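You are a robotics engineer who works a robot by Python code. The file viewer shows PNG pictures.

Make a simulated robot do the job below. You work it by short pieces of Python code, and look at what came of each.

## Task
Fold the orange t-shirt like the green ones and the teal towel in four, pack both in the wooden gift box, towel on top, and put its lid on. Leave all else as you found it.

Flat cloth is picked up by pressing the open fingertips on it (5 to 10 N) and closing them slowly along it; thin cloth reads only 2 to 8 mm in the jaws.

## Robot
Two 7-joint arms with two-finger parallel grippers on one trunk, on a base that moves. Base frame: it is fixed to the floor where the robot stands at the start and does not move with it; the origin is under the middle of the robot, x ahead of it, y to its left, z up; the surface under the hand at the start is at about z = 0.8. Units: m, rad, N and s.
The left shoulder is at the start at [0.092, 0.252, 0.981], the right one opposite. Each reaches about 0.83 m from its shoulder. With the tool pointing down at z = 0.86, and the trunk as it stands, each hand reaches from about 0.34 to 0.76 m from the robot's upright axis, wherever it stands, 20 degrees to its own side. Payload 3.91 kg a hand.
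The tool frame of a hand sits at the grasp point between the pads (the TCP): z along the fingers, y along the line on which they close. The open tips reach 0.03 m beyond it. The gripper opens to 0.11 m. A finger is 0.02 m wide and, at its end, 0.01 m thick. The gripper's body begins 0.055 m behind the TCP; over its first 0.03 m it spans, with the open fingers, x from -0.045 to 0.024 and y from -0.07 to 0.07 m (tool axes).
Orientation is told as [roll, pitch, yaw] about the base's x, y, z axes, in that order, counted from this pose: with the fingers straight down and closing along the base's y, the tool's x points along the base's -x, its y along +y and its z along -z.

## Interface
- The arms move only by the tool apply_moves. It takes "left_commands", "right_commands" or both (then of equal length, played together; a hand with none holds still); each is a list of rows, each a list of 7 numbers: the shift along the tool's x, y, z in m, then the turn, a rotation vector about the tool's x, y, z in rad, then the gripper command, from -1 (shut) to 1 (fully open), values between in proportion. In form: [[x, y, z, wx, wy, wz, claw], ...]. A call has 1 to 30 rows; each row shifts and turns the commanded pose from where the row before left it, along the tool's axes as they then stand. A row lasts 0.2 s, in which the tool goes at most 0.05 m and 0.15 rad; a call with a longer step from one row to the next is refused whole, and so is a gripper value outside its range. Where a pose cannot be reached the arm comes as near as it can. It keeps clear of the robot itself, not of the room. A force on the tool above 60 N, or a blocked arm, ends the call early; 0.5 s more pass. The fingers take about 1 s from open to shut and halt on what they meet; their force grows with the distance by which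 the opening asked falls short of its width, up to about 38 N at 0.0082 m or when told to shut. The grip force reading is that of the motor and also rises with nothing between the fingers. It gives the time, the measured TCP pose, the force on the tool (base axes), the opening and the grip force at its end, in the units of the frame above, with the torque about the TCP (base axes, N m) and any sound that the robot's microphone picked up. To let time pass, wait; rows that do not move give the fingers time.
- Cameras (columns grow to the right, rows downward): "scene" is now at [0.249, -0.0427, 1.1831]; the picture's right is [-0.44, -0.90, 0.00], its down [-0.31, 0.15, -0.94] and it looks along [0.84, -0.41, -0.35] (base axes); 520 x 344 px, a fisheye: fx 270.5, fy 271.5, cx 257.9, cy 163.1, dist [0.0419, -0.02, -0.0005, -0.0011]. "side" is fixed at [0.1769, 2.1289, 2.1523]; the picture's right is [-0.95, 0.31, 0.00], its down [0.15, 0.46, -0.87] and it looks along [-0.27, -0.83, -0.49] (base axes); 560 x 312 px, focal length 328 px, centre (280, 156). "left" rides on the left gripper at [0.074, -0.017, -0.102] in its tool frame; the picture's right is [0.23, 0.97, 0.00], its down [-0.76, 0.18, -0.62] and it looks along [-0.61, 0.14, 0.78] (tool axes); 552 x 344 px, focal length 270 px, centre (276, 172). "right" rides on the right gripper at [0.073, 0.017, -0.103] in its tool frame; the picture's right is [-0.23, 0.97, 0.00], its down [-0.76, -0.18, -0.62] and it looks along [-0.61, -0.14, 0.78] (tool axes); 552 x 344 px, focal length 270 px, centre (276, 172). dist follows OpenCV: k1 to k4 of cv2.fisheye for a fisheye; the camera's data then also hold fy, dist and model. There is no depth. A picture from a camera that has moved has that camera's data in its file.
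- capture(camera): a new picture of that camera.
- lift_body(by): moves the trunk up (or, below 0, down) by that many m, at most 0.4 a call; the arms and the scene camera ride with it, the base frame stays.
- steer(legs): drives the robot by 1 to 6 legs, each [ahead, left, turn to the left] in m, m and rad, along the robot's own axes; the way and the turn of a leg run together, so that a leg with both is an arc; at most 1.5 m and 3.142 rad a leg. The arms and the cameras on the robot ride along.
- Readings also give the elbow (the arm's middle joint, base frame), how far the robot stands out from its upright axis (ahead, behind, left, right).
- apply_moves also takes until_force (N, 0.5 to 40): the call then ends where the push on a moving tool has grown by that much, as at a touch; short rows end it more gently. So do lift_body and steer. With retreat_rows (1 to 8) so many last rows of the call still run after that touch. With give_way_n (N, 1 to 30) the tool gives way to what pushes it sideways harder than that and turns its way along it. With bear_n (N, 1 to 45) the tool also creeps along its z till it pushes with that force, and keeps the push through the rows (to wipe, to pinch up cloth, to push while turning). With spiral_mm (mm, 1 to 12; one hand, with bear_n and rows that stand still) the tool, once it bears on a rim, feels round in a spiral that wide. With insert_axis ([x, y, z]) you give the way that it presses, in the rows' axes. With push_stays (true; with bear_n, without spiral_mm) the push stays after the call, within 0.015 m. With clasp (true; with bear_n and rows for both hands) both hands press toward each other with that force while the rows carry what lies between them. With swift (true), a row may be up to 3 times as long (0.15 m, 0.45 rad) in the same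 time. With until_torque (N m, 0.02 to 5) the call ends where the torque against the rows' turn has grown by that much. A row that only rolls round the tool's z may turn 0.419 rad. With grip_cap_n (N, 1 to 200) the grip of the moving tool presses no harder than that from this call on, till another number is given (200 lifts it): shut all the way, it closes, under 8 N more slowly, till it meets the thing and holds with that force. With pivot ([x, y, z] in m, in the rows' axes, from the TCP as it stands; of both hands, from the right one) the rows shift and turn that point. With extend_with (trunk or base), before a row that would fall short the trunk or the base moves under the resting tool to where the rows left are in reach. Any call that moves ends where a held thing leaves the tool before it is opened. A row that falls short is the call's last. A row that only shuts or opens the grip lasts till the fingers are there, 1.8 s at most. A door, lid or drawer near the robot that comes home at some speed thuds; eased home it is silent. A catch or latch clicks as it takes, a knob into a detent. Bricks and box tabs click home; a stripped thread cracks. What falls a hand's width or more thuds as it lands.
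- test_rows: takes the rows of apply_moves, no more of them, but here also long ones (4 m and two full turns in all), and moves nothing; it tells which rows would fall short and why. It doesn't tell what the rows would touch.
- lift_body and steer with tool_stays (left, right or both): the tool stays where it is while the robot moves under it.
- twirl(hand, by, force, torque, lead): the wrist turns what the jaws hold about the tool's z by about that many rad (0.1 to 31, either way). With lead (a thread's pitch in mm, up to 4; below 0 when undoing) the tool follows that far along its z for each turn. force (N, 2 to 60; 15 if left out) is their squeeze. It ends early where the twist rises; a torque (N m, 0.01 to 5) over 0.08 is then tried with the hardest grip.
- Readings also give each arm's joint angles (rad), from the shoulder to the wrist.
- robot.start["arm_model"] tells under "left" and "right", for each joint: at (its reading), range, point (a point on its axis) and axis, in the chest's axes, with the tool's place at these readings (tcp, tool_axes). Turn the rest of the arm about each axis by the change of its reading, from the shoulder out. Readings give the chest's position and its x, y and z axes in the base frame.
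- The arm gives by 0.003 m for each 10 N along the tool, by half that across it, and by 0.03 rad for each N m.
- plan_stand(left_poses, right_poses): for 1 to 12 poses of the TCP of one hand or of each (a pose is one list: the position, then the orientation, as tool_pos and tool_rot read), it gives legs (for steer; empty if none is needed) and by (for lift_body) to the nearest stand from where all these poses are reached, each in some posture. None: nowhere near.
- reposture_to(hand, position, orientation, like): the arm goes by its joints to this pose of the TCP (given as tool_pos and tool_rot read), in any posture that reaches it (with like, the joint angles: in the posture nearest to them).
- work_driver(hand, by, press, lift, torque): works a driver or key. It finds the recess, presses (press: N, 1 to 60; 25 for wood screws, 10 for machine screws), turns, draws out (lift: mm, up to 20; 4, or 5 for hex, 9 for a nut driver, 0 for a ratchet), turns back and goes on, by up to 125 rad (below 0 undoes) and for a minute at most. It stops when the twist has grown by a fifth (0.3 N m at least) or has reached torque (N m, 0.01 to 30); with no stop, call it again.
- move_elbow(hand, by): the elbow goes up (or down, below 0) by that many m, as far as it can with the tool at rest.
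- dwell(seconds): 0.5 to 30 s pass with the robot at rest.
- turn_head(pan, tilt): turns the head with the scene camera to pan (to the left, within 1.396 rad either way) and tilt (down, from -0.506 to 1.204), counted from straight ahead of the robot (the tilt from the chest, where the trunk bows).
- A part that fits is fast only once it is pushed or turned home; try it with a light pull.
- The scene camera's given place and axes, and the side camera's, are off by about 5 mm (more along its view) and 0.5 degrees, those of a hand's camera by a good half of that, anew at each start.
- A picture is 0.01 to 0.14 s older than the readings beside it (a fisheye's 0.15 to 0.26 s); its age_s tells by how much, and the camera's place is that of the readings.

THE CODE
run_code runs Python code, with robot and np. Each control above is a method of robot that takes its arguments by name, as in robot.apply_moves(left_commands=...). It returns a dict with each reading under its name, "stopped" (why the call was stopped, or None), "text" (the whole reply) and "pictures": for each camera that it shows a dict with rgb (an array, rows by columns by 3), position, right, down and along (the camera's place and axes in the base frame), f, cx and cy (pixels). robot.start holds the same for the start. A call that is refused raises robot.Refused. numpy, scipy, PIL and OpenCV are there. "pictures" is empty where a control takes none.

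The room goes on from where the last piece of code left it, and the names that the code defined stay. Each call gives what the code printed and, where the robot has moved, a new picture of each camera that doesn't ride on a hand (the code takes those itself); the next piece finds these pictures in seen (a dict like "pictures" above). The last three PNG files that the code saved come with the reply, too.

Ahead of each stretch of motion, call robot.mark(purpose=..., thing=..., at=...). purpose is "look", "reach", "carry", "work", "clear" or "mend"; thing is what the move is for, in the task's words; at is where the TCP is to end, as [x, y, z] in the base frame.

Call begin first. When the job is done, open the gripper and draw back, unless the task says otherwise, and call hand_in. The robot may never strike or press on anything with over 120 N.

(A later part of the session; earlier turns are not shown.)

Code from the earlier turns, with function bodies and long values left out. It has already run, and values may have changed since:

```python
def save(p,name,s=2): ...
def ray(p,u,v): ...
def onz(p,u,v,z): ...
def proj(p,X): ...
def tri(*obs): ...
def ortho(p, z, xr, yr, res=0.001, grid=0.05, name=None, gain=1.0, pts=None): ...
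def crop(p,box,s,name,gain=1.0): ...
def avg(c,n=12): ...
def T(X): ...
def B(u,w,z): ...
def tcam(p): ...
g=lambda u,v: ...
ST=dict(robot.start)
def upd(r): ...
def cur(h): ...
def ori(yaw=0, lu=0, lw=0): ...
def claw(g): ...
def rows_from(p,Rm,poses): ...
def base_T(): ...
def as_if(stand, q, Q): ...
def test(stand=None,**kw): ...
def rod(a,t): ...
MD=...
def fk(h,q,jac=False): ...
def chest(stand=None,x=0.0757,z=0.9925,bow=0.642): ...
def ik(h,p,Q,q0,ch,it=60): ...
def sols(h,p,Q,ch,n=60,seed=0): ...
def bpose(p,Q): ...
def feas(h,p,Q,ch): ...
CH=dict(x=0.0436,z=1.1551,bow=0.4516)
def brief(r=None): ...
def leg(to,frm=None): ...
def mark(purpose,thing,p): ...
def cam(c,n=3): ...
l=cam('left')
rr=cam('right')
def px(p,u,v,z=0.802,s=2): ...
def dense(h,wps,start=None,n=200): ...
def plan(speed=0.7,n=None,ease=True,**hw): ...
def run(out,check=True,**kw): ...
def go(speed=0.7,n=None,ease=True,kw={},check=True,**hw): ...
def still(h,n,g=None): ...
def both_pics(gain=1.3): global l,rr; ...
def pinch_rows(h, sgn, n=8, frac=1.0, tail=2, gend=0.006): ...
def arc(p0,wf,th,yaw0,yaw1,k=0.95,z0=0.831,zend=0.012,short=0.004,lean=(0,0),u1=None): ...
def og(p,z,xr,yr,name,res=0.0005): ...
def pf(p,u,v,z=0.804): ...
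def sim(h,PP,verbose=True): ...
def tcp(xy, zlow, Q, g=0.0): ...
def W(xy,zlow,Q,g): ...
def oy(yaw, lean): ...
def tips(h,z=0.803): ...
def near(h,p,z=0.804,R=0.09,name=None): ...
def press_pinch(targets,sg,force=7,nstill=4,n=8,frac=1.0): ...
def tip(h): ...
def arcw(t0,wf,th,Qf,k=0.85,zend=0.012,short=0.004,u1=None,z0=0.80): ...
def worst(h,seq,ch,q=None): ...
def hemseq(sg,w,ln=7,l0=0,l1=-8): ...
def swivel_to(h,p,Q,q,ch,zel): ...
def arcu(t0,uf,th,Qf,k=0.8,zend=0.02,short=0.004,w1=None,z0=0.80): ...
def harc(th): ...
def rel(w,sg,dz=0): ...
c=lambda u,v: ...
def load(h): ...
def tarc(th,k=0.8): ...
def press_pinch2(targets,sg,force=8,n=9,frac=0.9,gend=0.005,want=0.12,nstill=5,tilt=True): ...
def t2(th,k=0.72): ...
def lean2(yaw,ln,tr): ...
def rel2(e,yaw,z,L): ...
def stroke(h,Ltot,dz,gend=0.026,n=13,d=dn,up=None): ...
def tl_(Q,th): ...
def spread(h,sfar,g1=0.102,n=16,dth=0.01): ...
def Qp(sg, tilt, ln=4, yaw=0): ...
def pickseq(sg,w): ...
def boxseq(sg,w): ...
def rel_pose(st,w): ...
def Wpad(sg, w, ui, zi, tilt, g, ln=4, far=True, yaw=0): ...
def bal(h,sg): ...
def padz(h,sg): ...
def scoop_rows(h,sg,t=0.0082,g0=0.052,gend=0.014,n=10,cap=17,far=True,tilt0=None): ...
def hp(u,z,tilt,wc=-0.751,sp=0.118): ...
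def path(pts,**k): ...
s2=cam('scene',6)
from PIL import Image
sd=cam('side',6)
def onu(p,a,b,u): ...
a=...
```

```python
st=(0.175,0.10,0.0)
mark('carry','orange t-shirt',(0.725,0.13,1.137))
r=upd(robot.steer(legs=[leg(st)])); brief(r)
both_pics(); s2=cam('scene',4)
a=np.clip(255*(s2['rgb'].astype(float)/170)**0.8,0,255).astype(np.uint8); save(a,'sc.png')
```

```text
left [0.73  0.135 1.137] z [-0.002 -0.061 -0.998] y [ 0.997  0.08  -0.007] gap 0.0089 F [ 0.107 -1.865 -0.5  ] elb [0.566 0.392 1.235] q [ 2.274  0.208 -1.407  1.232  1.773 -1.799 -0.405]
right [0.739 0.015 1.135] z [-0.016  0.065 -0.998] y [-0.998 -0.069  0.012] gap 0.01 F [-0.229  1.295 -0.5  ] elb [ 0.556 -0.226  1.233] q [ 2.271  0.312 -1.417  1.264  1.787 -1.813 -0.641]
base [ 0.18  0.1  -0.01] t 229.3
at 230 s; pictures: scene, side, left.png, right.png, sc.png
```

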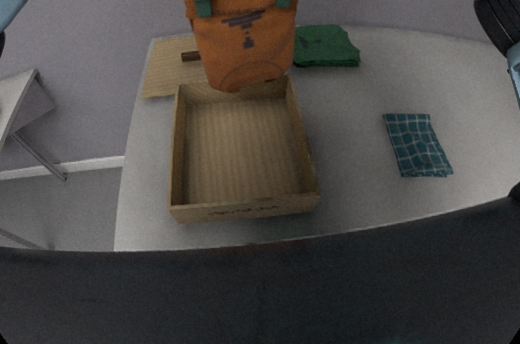

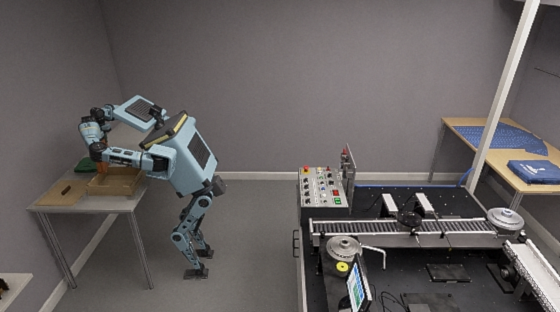

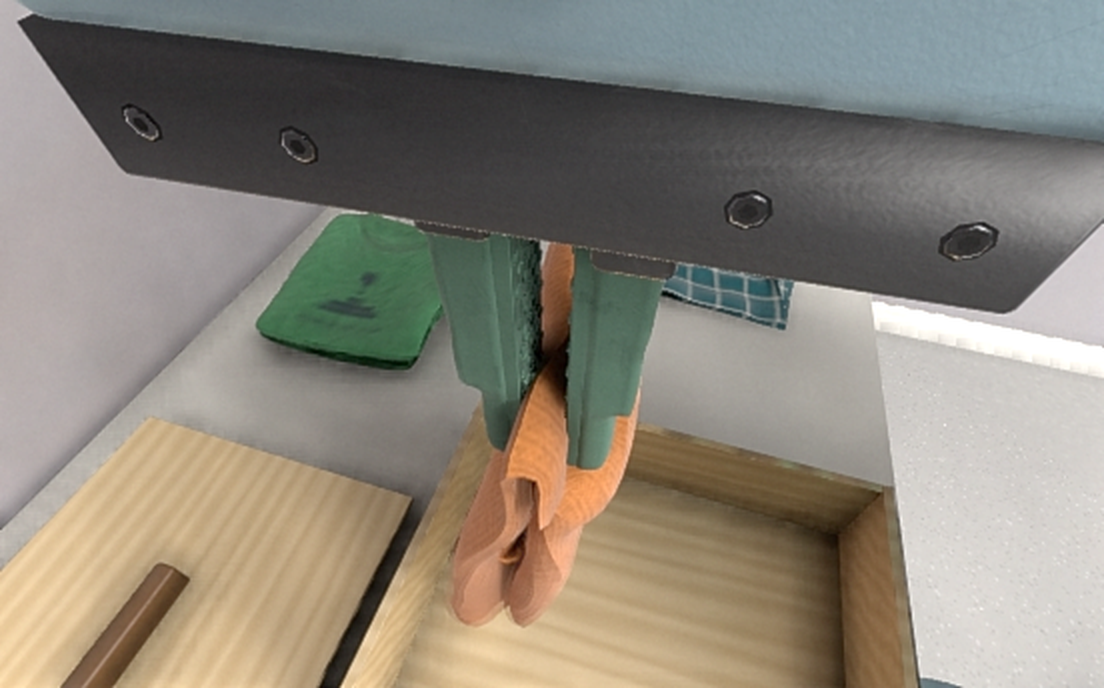

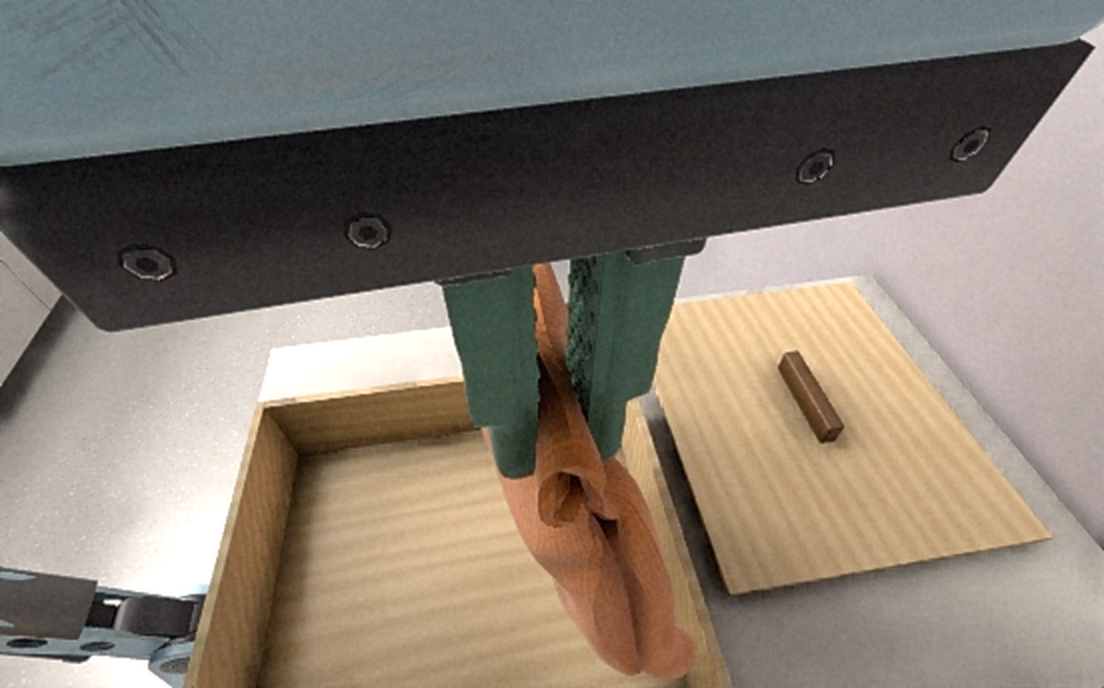

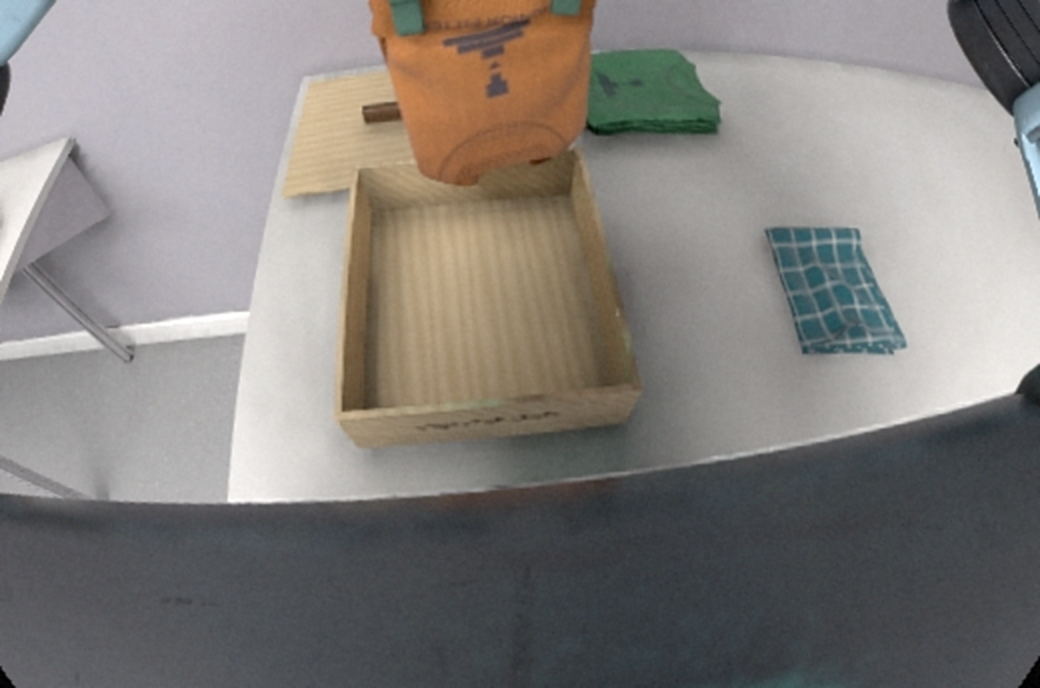

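```python
l0,r0,s0=l,rr,s2
og(l,0.886,(0.48,0.90),(-0.1,0.30),'a.png',0.0005)
og(rr,0.886,(0.48,0.90),(-0.1,0.30),'b.png',0.0005)
og(s2,0.886,(0.48,0.90),(-0.1,0.30),'c.png',0.0005)
# rim corners
print('near-left rim',tri((rr,(1104-262)/2-.25,(688-403)/2-.25),(s2,336/2-.25,414/2-.25)))
print('near-right rim',tri((l,(1104-893)/2-.25,(688-487)/2-.25),(s2,641/2-.25,388/2-.25)))
print('near-left floor',pf(rr,299,453,0.807),'near-right floor',pf(l,838,533,0.807))
print('lid nr',tri((l,(1104-412)/2-.25,(688-497)/2-.25),(rr,(1104-729)/2-.25,(688-592)/2-.25)))
print('lid fr',tri((l,(1104-152)/2-.25,(688-418)/2-.25),(rr,(1104-1052)/2-.25,(688-537)/2-.25)))
```

```text
near-left rim (array([0.529, 0.229, 0.883]), [0.002, 0.002])
near-right rim (array([ 0.526, -0.029,  0.889]), [0.0012, 0.0012])
near-left floor [0.531 0.225 0.807] near-right floor [ 0.53  -0.03   0.807]
lid nr (array([0.874, 0.048, 0.801]), [0.003, 0.003])
lid fr (array([1.153, 0.048, 0.788]), [0.0036, 0.0036])
at 230 s; pictures: a.png, b.png, c.png
```

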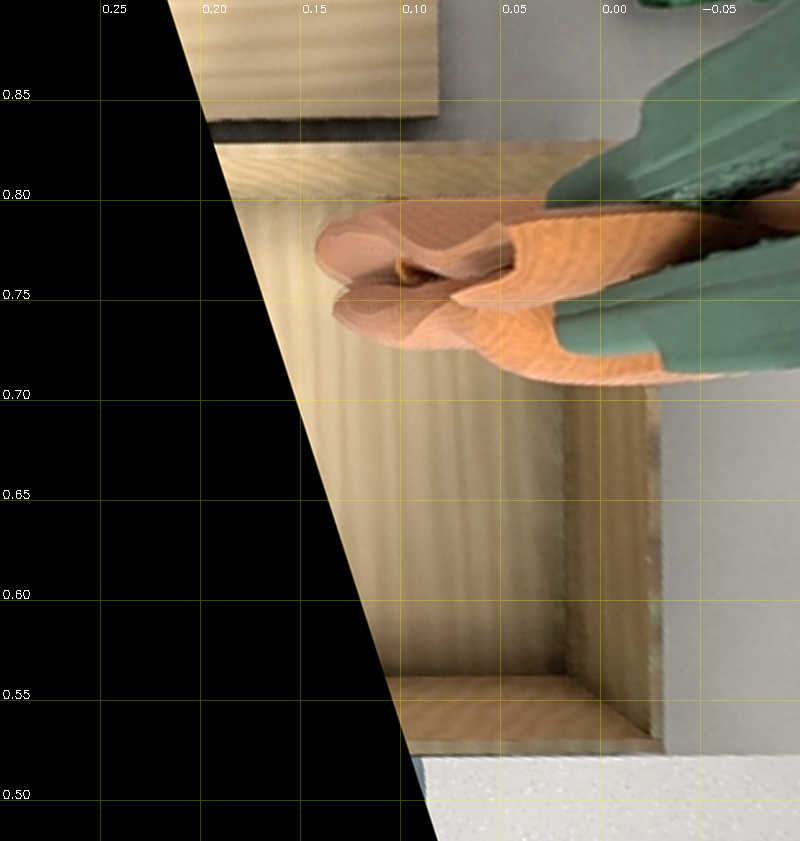

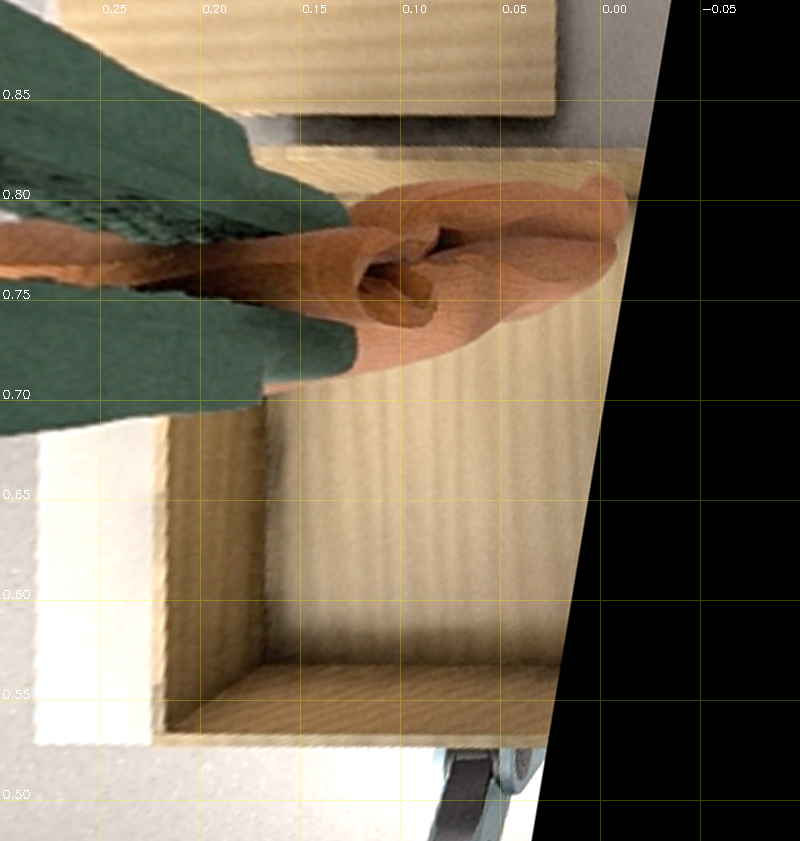

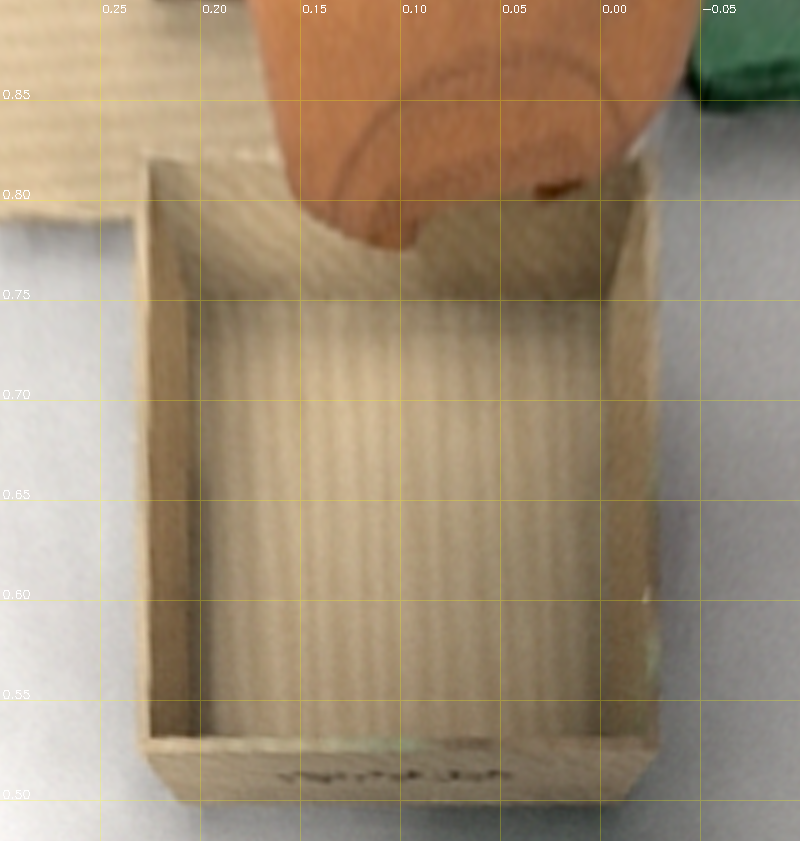

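```python
P=path([(0.66,1.10,0),(0.585,1.065,0),(0.562,1.005,0)],wc=0.10,sp=0.116)
mark('carry','orange t-shirt',(0.562,0.16,1.036))
r=go(speed=0.4,**P)
upd(robot.dwell(seconds=0.6))
both_pics(); s2=cam('scene',4)
a=np.clip(255*(s2['rgb'].astype(float)/170)**0.8,0,255).astype(np.uint8); save(a,'sc.png')
```

```text
left [0.561 0.161 1.035] z [ 0.003 -0.073 -0.997] y [ 1.    -0.002  0.003] gap 0.0089 F [ 0.501 -4.266  0.   ] elb [0.553 0.481 1.185] q [ 2.129  0.482 -1.436  2.101  1.74  -1.607  0.068]
right [0.561 0.041 1.036] z [ 0.002  0.072 -0.997] y [-1.    -0.001 -0.002] gap 0.01 F [ 0.196  4.081 -0.6  ] elb [ 0.547 -0.279  1.193] q [ 2.154  0.482 -1.459  2.094  1.756 -1.588  0.049]
base [ 0.18  0.1  -0.01] t 233.6
   left joints allow a turn about the tool's z of [2.967, -2.967]
   right joints allow a turn about the tool's z of [2.967, -2.967]
at 234 s; pictures: scene, side, left.png, right.png, sc.png
```

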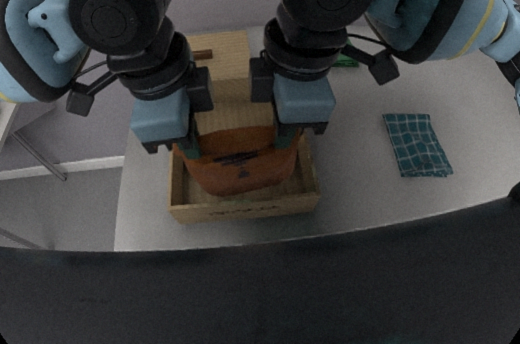

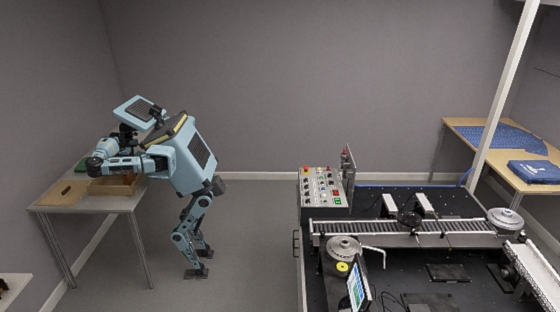

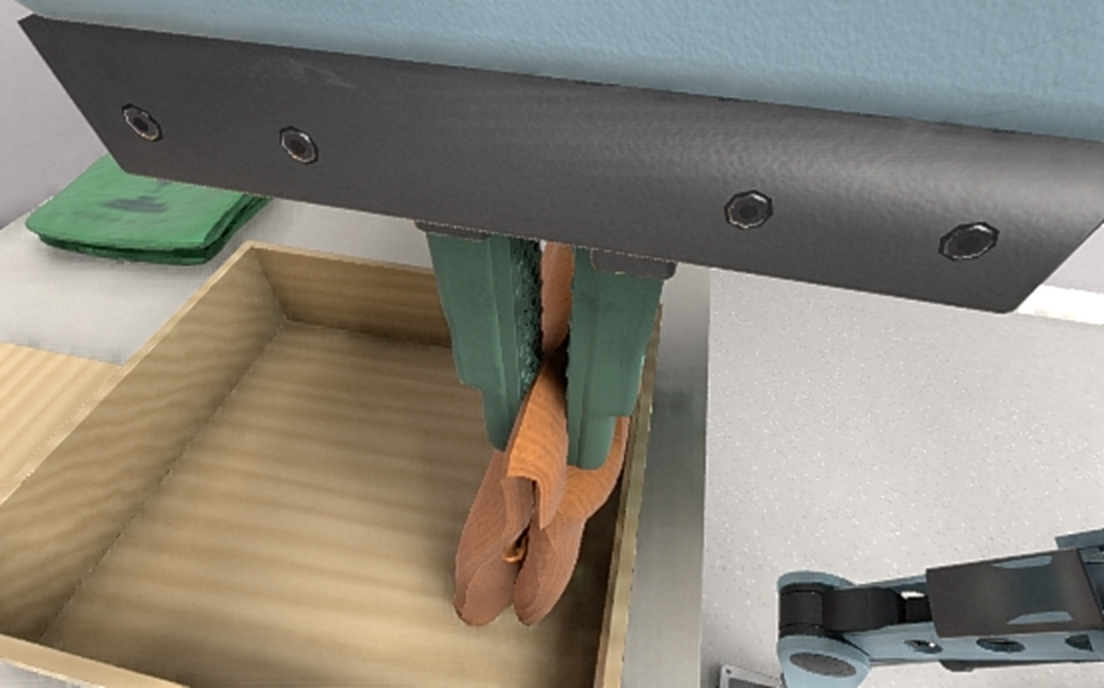

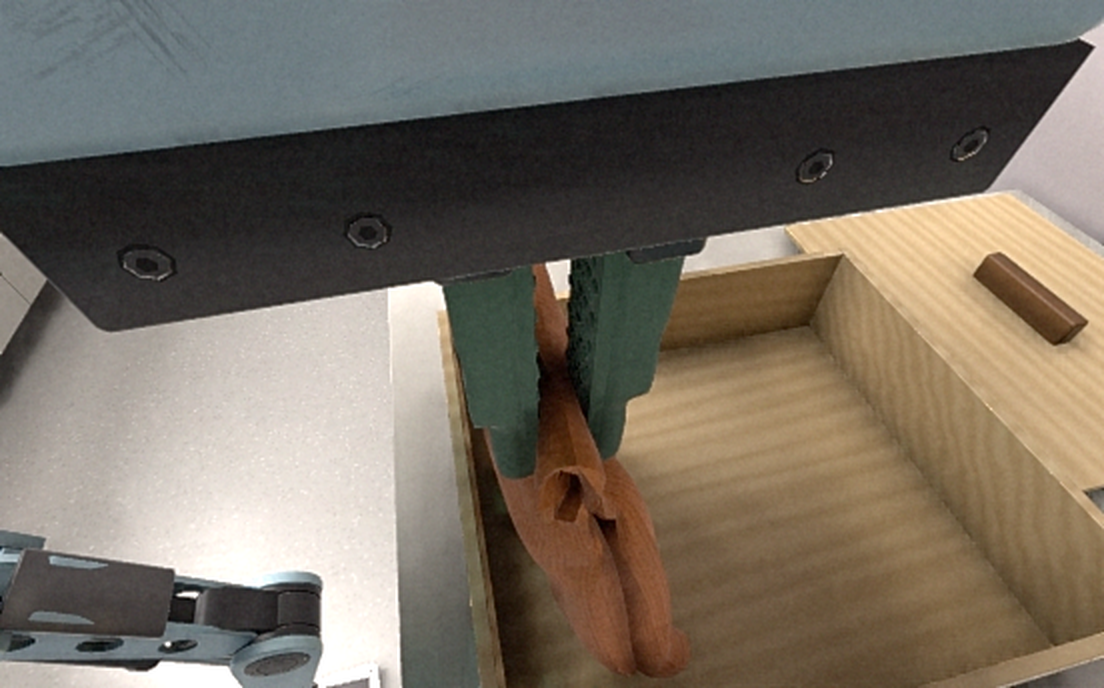

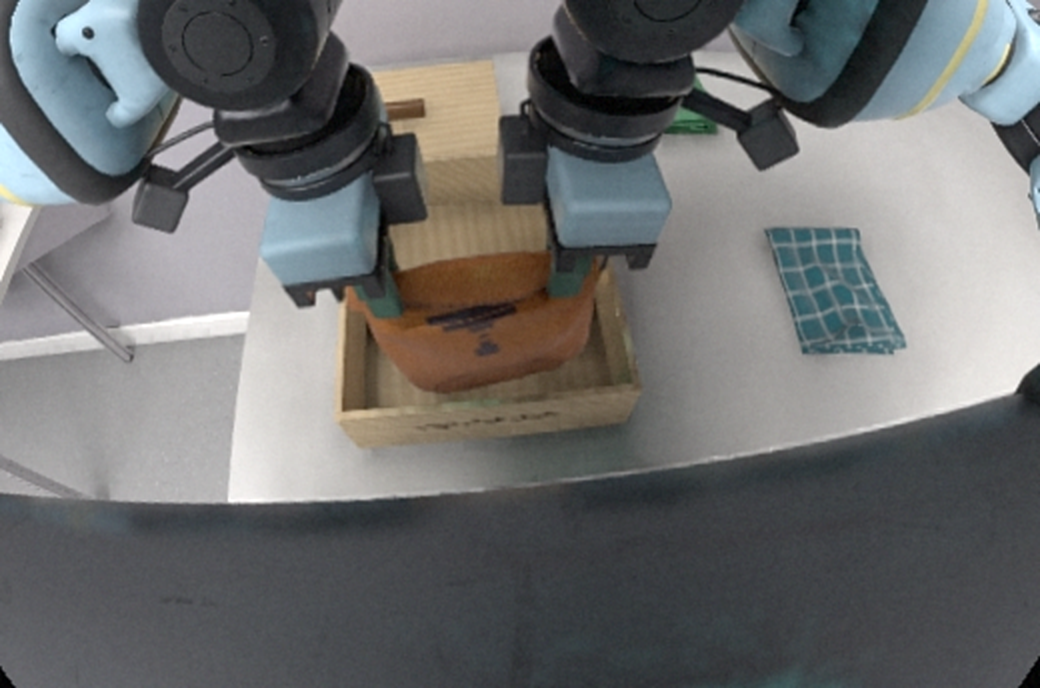

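```python
l1,r1=l,rr
for z in(0.81,0.83,0.85):
    print(z,'R hem',pf(rr,660,672,z),'R chest',pf(rr,620,670,z),'L hem',pf(l,478,620,z),'L chest',pf(l,528,622,z))
def f2(p,a,b): return (p,(1104-a)/2-.25,(688-b)/2-.25)
print('far-left rim outer',tri(f2(rr,845,253),(s0,355/2-.25,168/2-.25)))
print('far-right rim outer',tri(f2(l,246,241),(s0,580/2-.25,150/2-.25)))
print('floor',pf(l,285,319,0.807),pf(rr,810,325,0.807),pf(l,40,640,0.807),pf(rr,1055,648,0.807))
print('far-right floor',tri(f2(l,285,319),f2(rr,1055,648)),'far-left floor',tri(f2(rr,810,325),f2(l,40,640)))
```

```text
0.81 R hem [0.608 0.011 0.81 ] R chest [0.588 0.017 0.81 ] L hem [0.6   0.163 0.81 ] L chest [0.573 0.157 0.81 ]
0.83 R hem [0.604 0.008 0.83 ] R chest [0.585 0.013 0.83 ] L hem [0.596 0.167 0.83 ] L chest [0.571 0.163 0.83 ]
0.85 R hem [0.6   0.005 0.85 ] R chest [0.583 0.01  0.85 ] L hem [0.593 0.172 0.85 ] L chest [0.569 0.168 0.85 ]
far-left rim outer (array([0.836, 0.234, 0.871]), [0.0017, 0.0017])
far-right rim outer (array([ 0.833, -0.029,  0.881]), [0.0057, 0.0057])
floor [ 0.833 -0.026  0.807] [0.821 0.221 0.807] [0.826 0.225 0.807] [ 0.817 -0.026  0.807]
far-right floor (array([ 0.828, -0.025,  0.804]), [0.0062, 0.0062]) far-left floor (array([0.826, 0.225, 0.804]), [0.0019, 0.0019])
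at 234 s; pictures: none, as the robot has not moved
```

```python
print(px(s2,450,390,0.84),px(s2,450,390,0.87),px(s2,520,378,0.84))
P=path([(0.555,1.06,0),(0.515,1.092,4),(0.478,1.075,8),(0.482,1.04,8),(0.54,1.0,8),(0.60,0.955,8)],wc=0.102,sp=0.113)
out,PP=plan(0.45,**P); print(len(out['left_commands'])); print(robot.test_rows(**out)['text'])
oL=sim('left',PP['left']); oR=sim('right',PP['right'])
```

```text
[0.563 0.135 0.84 ] [0.549 0.133 0.87 ] [0.568 0.069 0.84 ]
19
every row is in reach
left err 0.0 elbow w min 0.472 worst 0.021 elbow z min 1.151 j2min 0.45 j4 1.88 2.21 j7 -0.13 0.25
right err 0.0 elbow w min -0.278 worst -0.28 elbow z min 1.157 j2min 0.45 j4 1.87 2.2 j7 -0.14 0.22
at 234 s; pictures: scene, side
```

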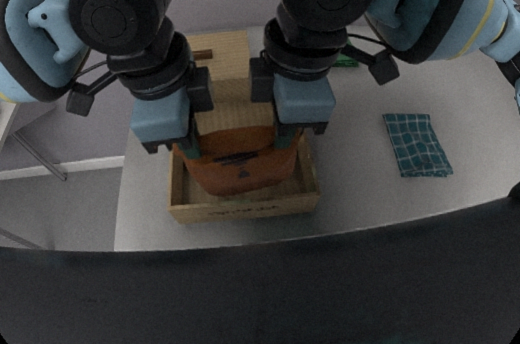

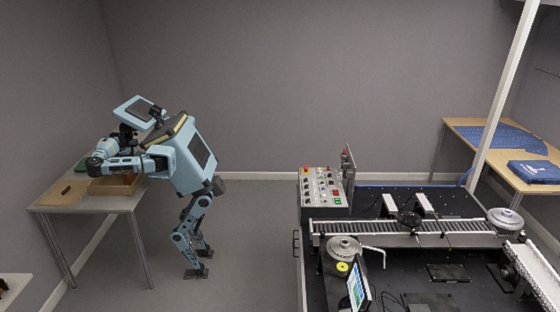

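```python
P=path([(0.555,1.06,0),(0.515,1.092,4),(0.476,1.075,8),(0.478,1.042,8),(0.54,1.0,8),(0.575,0.973,8)],wc=0.104,sp=0.113)
mark('carry','orange t-shirt',(0.58,0.162,1.004))
r=go(speed=0.36,**P)
both_pics(); s2=cam('scene',4)
a=np.clip(255*(s2['rgb'].astype(float)/170)**0.8,0,255).astype(np.uint8); save(a,'sc.png')
```

```text
left [0.579 0.163 1.004] z [-0.142 -0.065 -0.988] y [ 0.99   0.002 -0.142] gap 0.0086 F [-0.147 -1.74   0.1  ] elb [0.555 0.478 1.159] q [ 2.051  0.475 -1.466  1.967  1.787 -1.613 -0.051]
right [0.579 0.045 1.003] z [-0.139  0.064 -0.988] y [-0.99   0.005  0.139] gap 0.0097 F [-0.201  1.833 -0.2  ] elb [ 0.554 -0.27   1.165] q [ 2.068  0.452 -1.489  1.953  1.792 -1.595 -0.056]
base [ 0.18  0.1  -0.01] t 239.0
   left joints allow a turn about the tool's z of [2.967, -3.142]
   right joints allow a turn about the tool's z of [3.142, -2.967]
at 239 s; pictures: scene, side, left.png, right.png, sc.png
```

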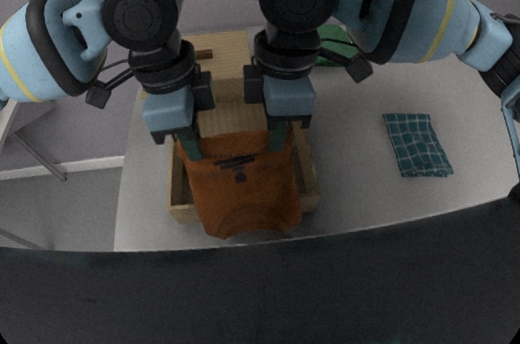

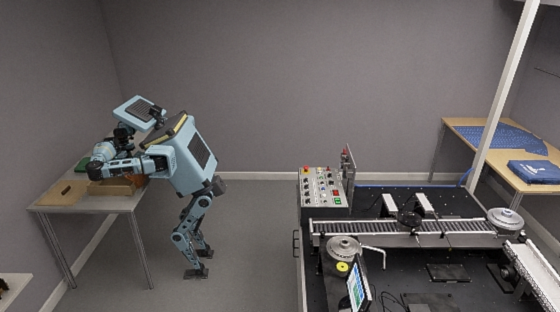

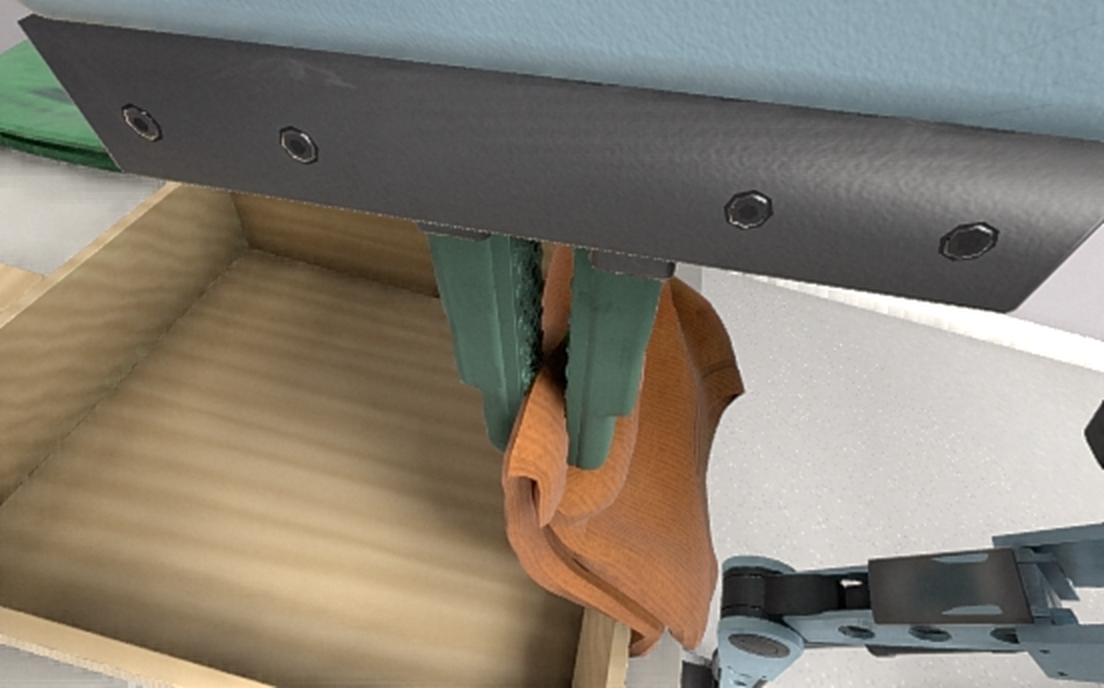

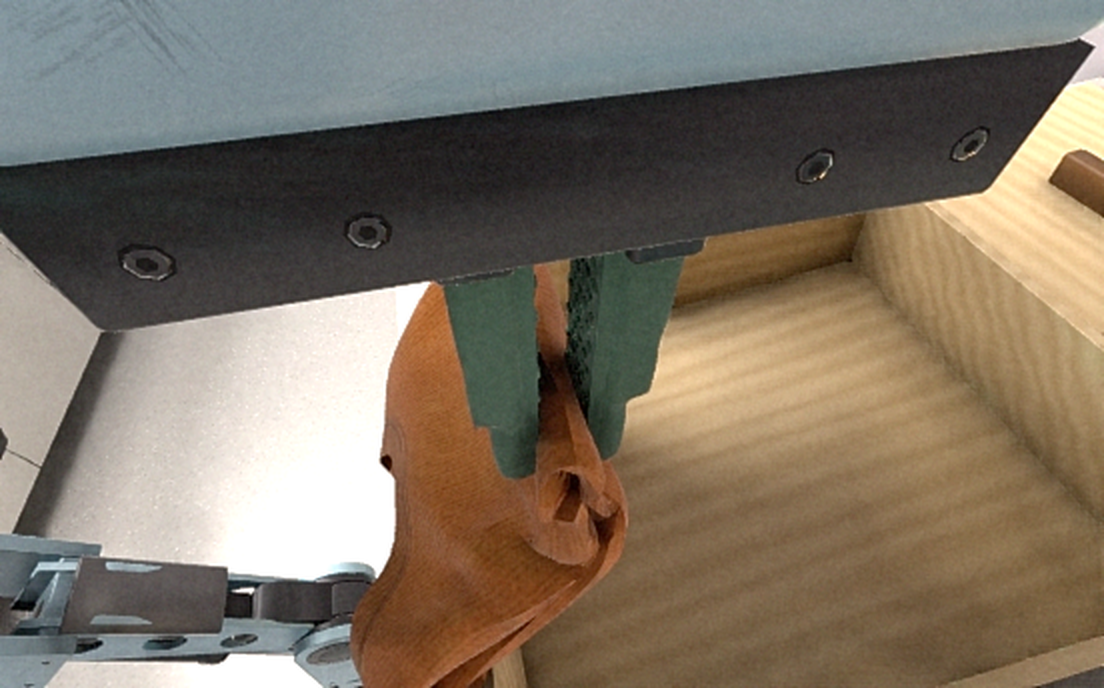

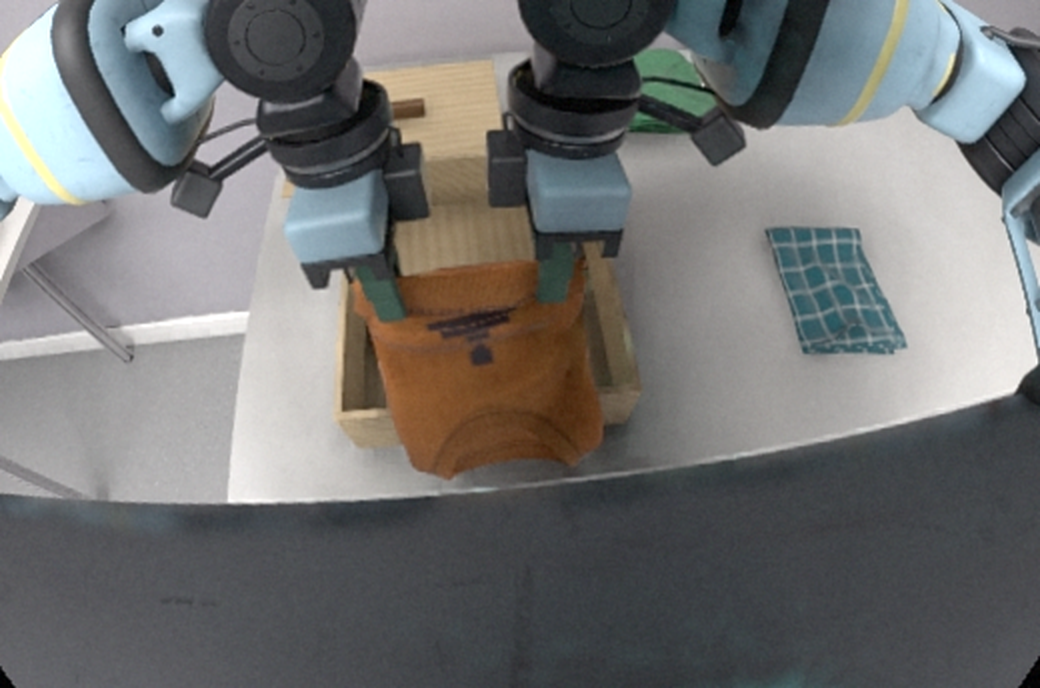

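```python
P=path([(0.63,0.935,8),(0.69,0.885,8),(0.748,0.84,7)],wc=0.104,sp=0.113)
mark('carry','orange t-shirt',(0.752,0.162,0.871))
r=go(speed=0.36,**P)
both_pics(); s2=cam('scene',4)
a=np.clip(255*(s2['rgb'].astype(float)/170)**0.8,0,255).astype(np.uint8); save(a,'sc.png')
```

```text
left [0.751 0.162 0.871] z [-0.121 -0.07  -0.99 ] y [ 0.993  0.    -0.121] gap 0.0086 F [0.06  0.443 0.4  ] elb [0.571 0.405 1.093] q [ 1.855  0.25  -1.571  1.18   1.578 -1.487 -0.635]
right [0.752 0.046 0.871] z [-0.127  0.072 -0.989] y [-0.992 -0.003  0.127] gap 0.0097 F [-0.189 -0.064  0.   ] elb [ 0.57  -0.194  1.098] q [ 1.873  0.218 -1.602  1.147  1.609 -1.475 -0.654]
base [ 0.18  0.1  -0.01] t 242.9
   left joints allow a turn about the tool's z of [2.269, -3.665]
   right joints allow a turn about the tool's z of [3.665, -2.269]
at 243 s; pictures: scene, side, left.png, right.png, sc.png
```

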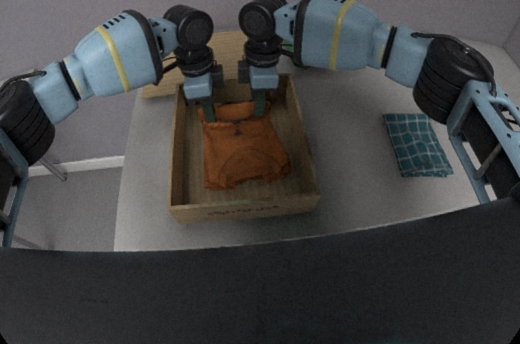

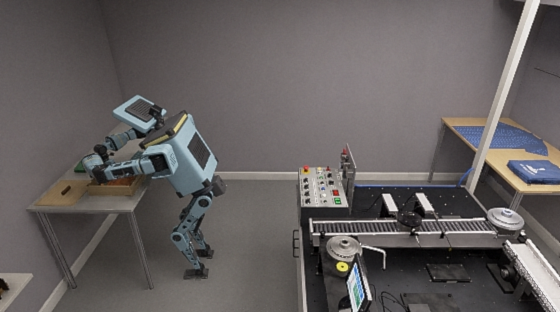

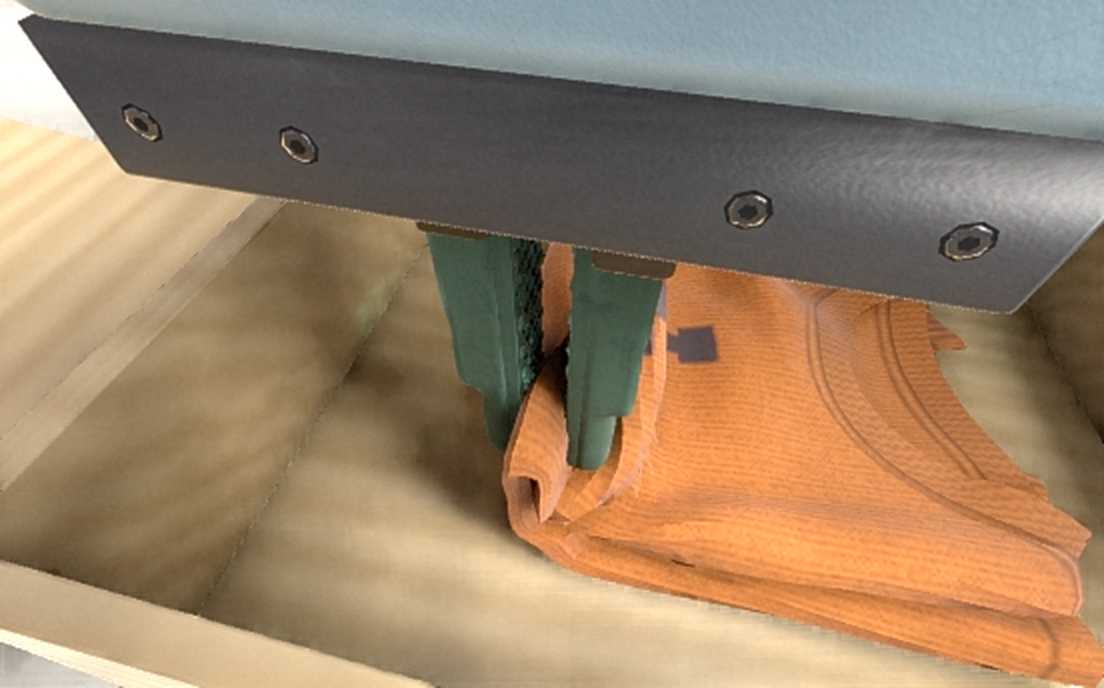

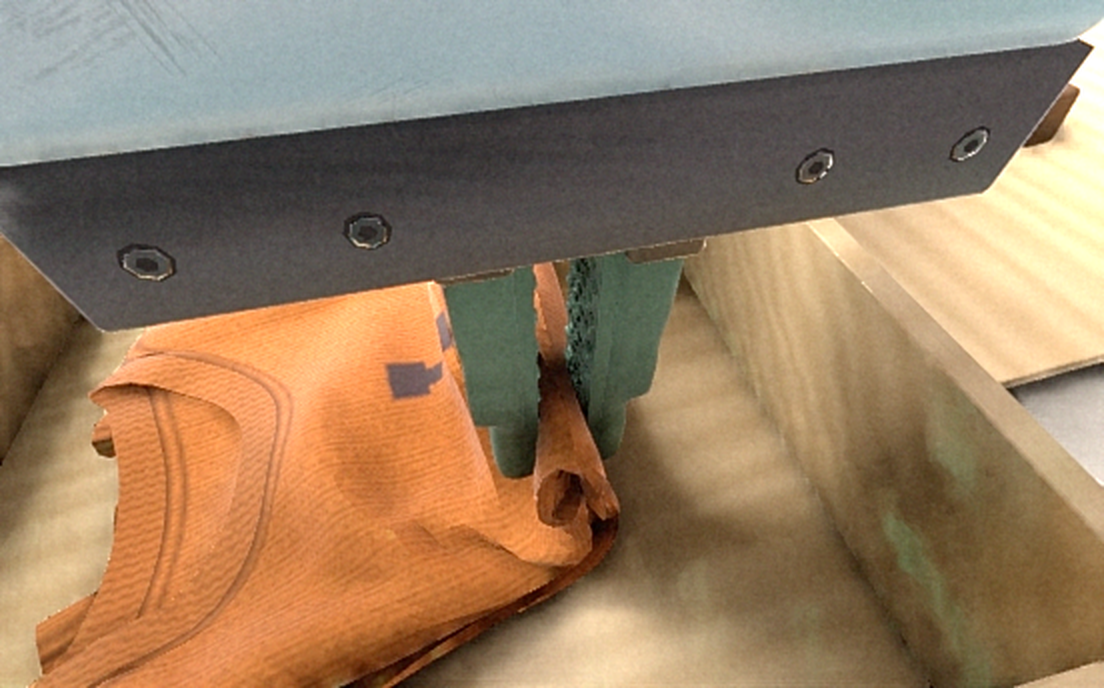

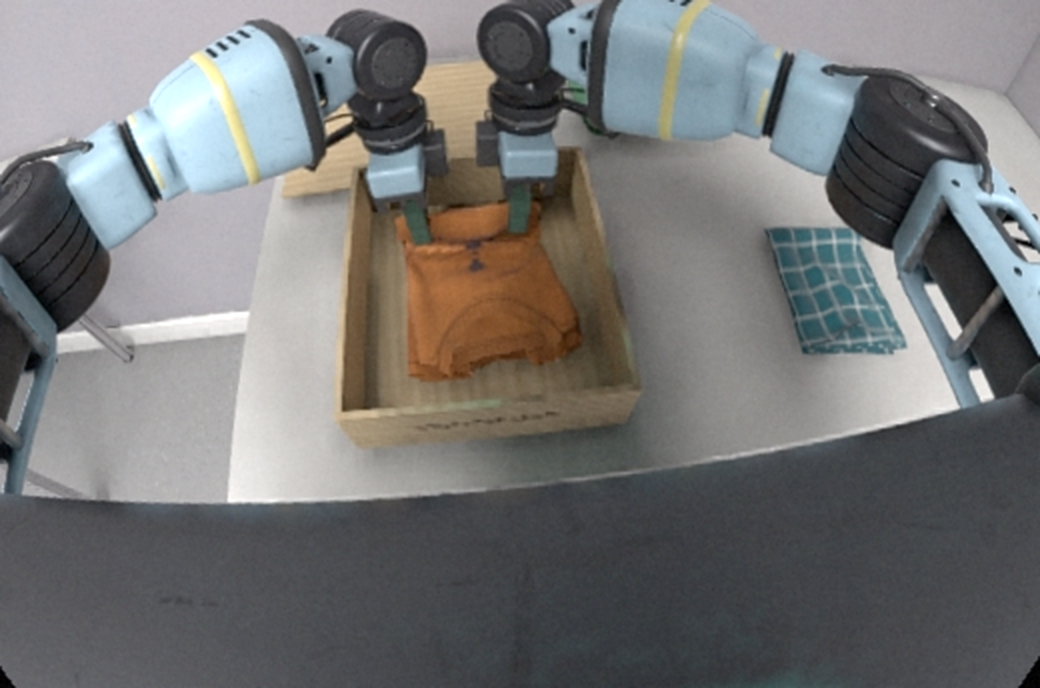

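```python
og(s2,0.818,(0.50,0.86),(-0.06,0.26),'c.png',0.0004)
og(l,0.818,(0.50,0.86),(-0.06,0.26),'a.png',0.0004)
og(rr,0.818,(0.50,0.86),(-0.06,0.26),'b.png',0.0004)
print(tip('left'),tip('right'))
```

```text
[0.748 0.16  0.841] [0.748 0.048 0.842]
at 243 s; pictures: c.png, a.png, b.png
```

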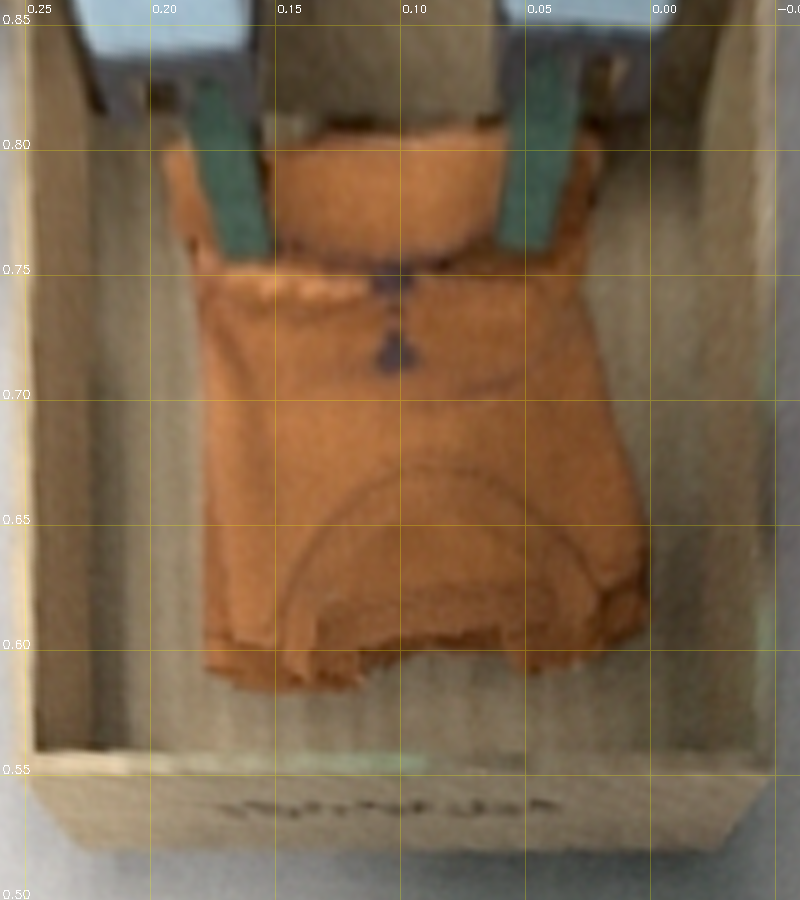

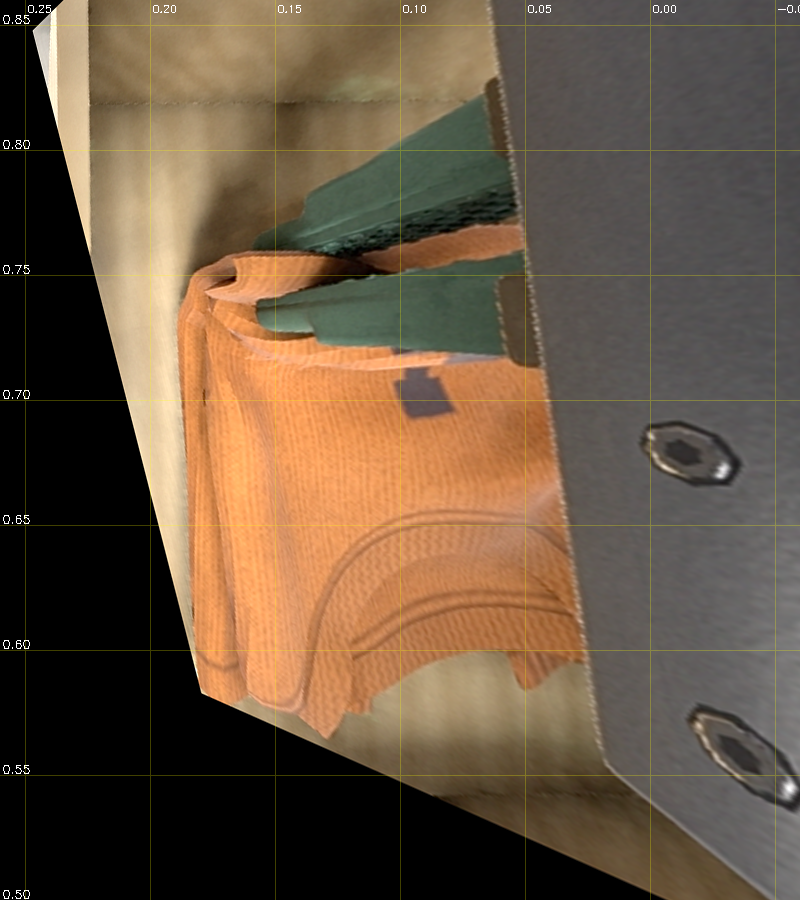

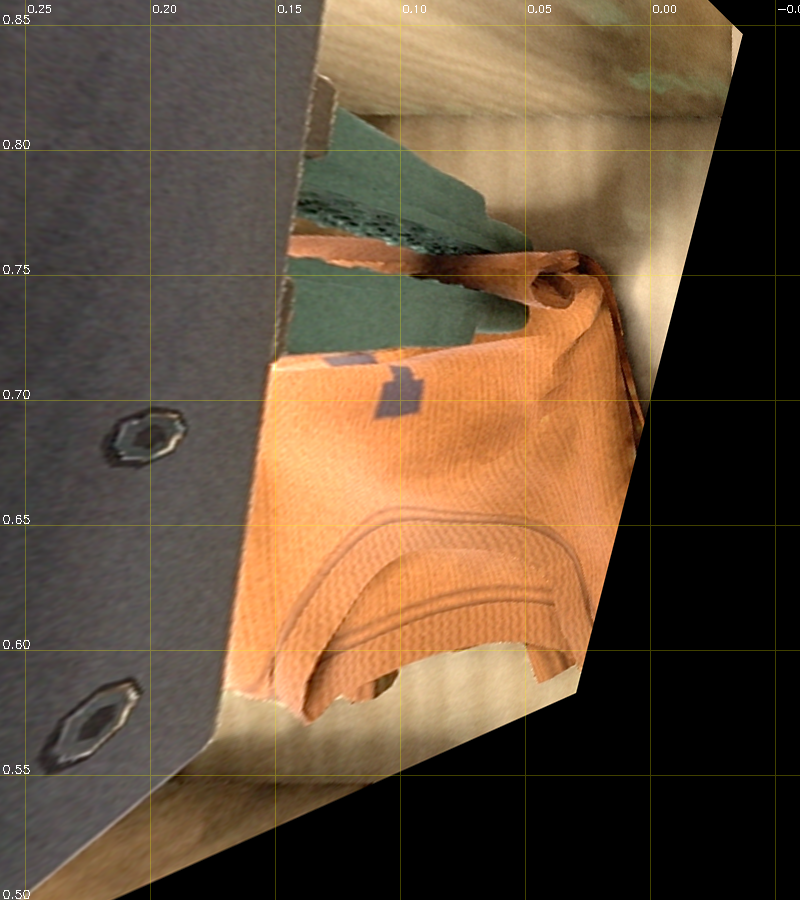

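```python
def hp(u,z,tilt,g=0,wc=0.104,sp=0.113,ln=4):
    return dict(left=W((u,wc+sp/2),z,Qp(1,tilt,ln),g),right=W((u,wc-sp/2),z,Qp(-1,tilt,ln),g))
mark('carry','orange t-shirt',(0.758,0.162,0.858))
r=go(n=3,**path([(0.754,0.827,8)]))
mark('clear','orange t-shirt',(0.76,0.162,0.975))
PP={h:[hp(*a)[h] for a in [(0.755,0.827,8,0.012),(0.759,0.827,8,0.021),(0.763,0.827,8,0.03),(0.763,0.828,8,0.03),(0.766,0.836,8,0.03),(0.771,0.846,7,0.03),(0.777,0.857,6,0.03),(0.781,0.872,5,0.03),(0.779,0.895,4,0.034),(0.77,0.925,2,0.04),(0.76,0.945,0,0.046)]] for h in('left','right')}
out={h+'_commands':rows_from(*cur(h),PP[h]) for h in PP}
r=run(out)
both_pics(); s2=cam('scene',4)
a=np.clip(255*(s2['rgb'].astype(float)/170)**0.8,0,255).astype(np.uint8); save(a,'sc.png')
```

```text
left [0.758 0.162 0.859] z [-0.133 -0.069 -0.989] y [ 0.991  0.002 -0.133] gap 0.0086 F [ 0.097 -0.284  0.3  ] elb [0.571 0.396 1.087] q [ 1.836  0.22  -1.573  1.105  1.576 -1.484 -0.679]
right [0.758 0.045 0.859] z [-0.133  0.071 -0.989] y [-0.991 -0.003  0.133] gap 0.0097 F [0.093 0.348 0.9  ] elb [ 0.569 -0.186  1.091] q [ 1.852  0.195 -1.602  1.086  1.604 -1.466 -0.693]
base [ 0.18  0.1  -0.01] t 244.0
   left joints allow a turn about the tool's z of [2.269, -3.665]
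   right joints allow a turn about the tool's z of [3.665, -2.269]
left [0.761 0.163 0.975] z [-0.007 -0.077 -0.997] y [ 1.    -0.001 -0.007] gap 0.0456 F [ 0.004 -0.632 -0.3  ] elb [0.573 0.421 1.152] q [ 2.032  0.297 -1.534  1.3    1.616 -1.552 -0.562]
right [0.761 0.045 0.975] z [-0.002  0.068 -0.998] y [-1.     0.004  0.002] gap 0.0459 F [-0.095 -0.032  0.   ] elb [ 0.571 -0.21   1.157] q [ 2.051  0.267 -1.564  1.278  1.632 -1.536 -0.564]
base [ 0.18  0.1  -0.01] t 246.6
   left joints allow a turn about the tool's z of [2.443, -3.491]
   right joints allow a turn about the tool's z of [3.491, -2.443]
at 247 s; pictures: scene, side, left.png, right.png, sc.png
```

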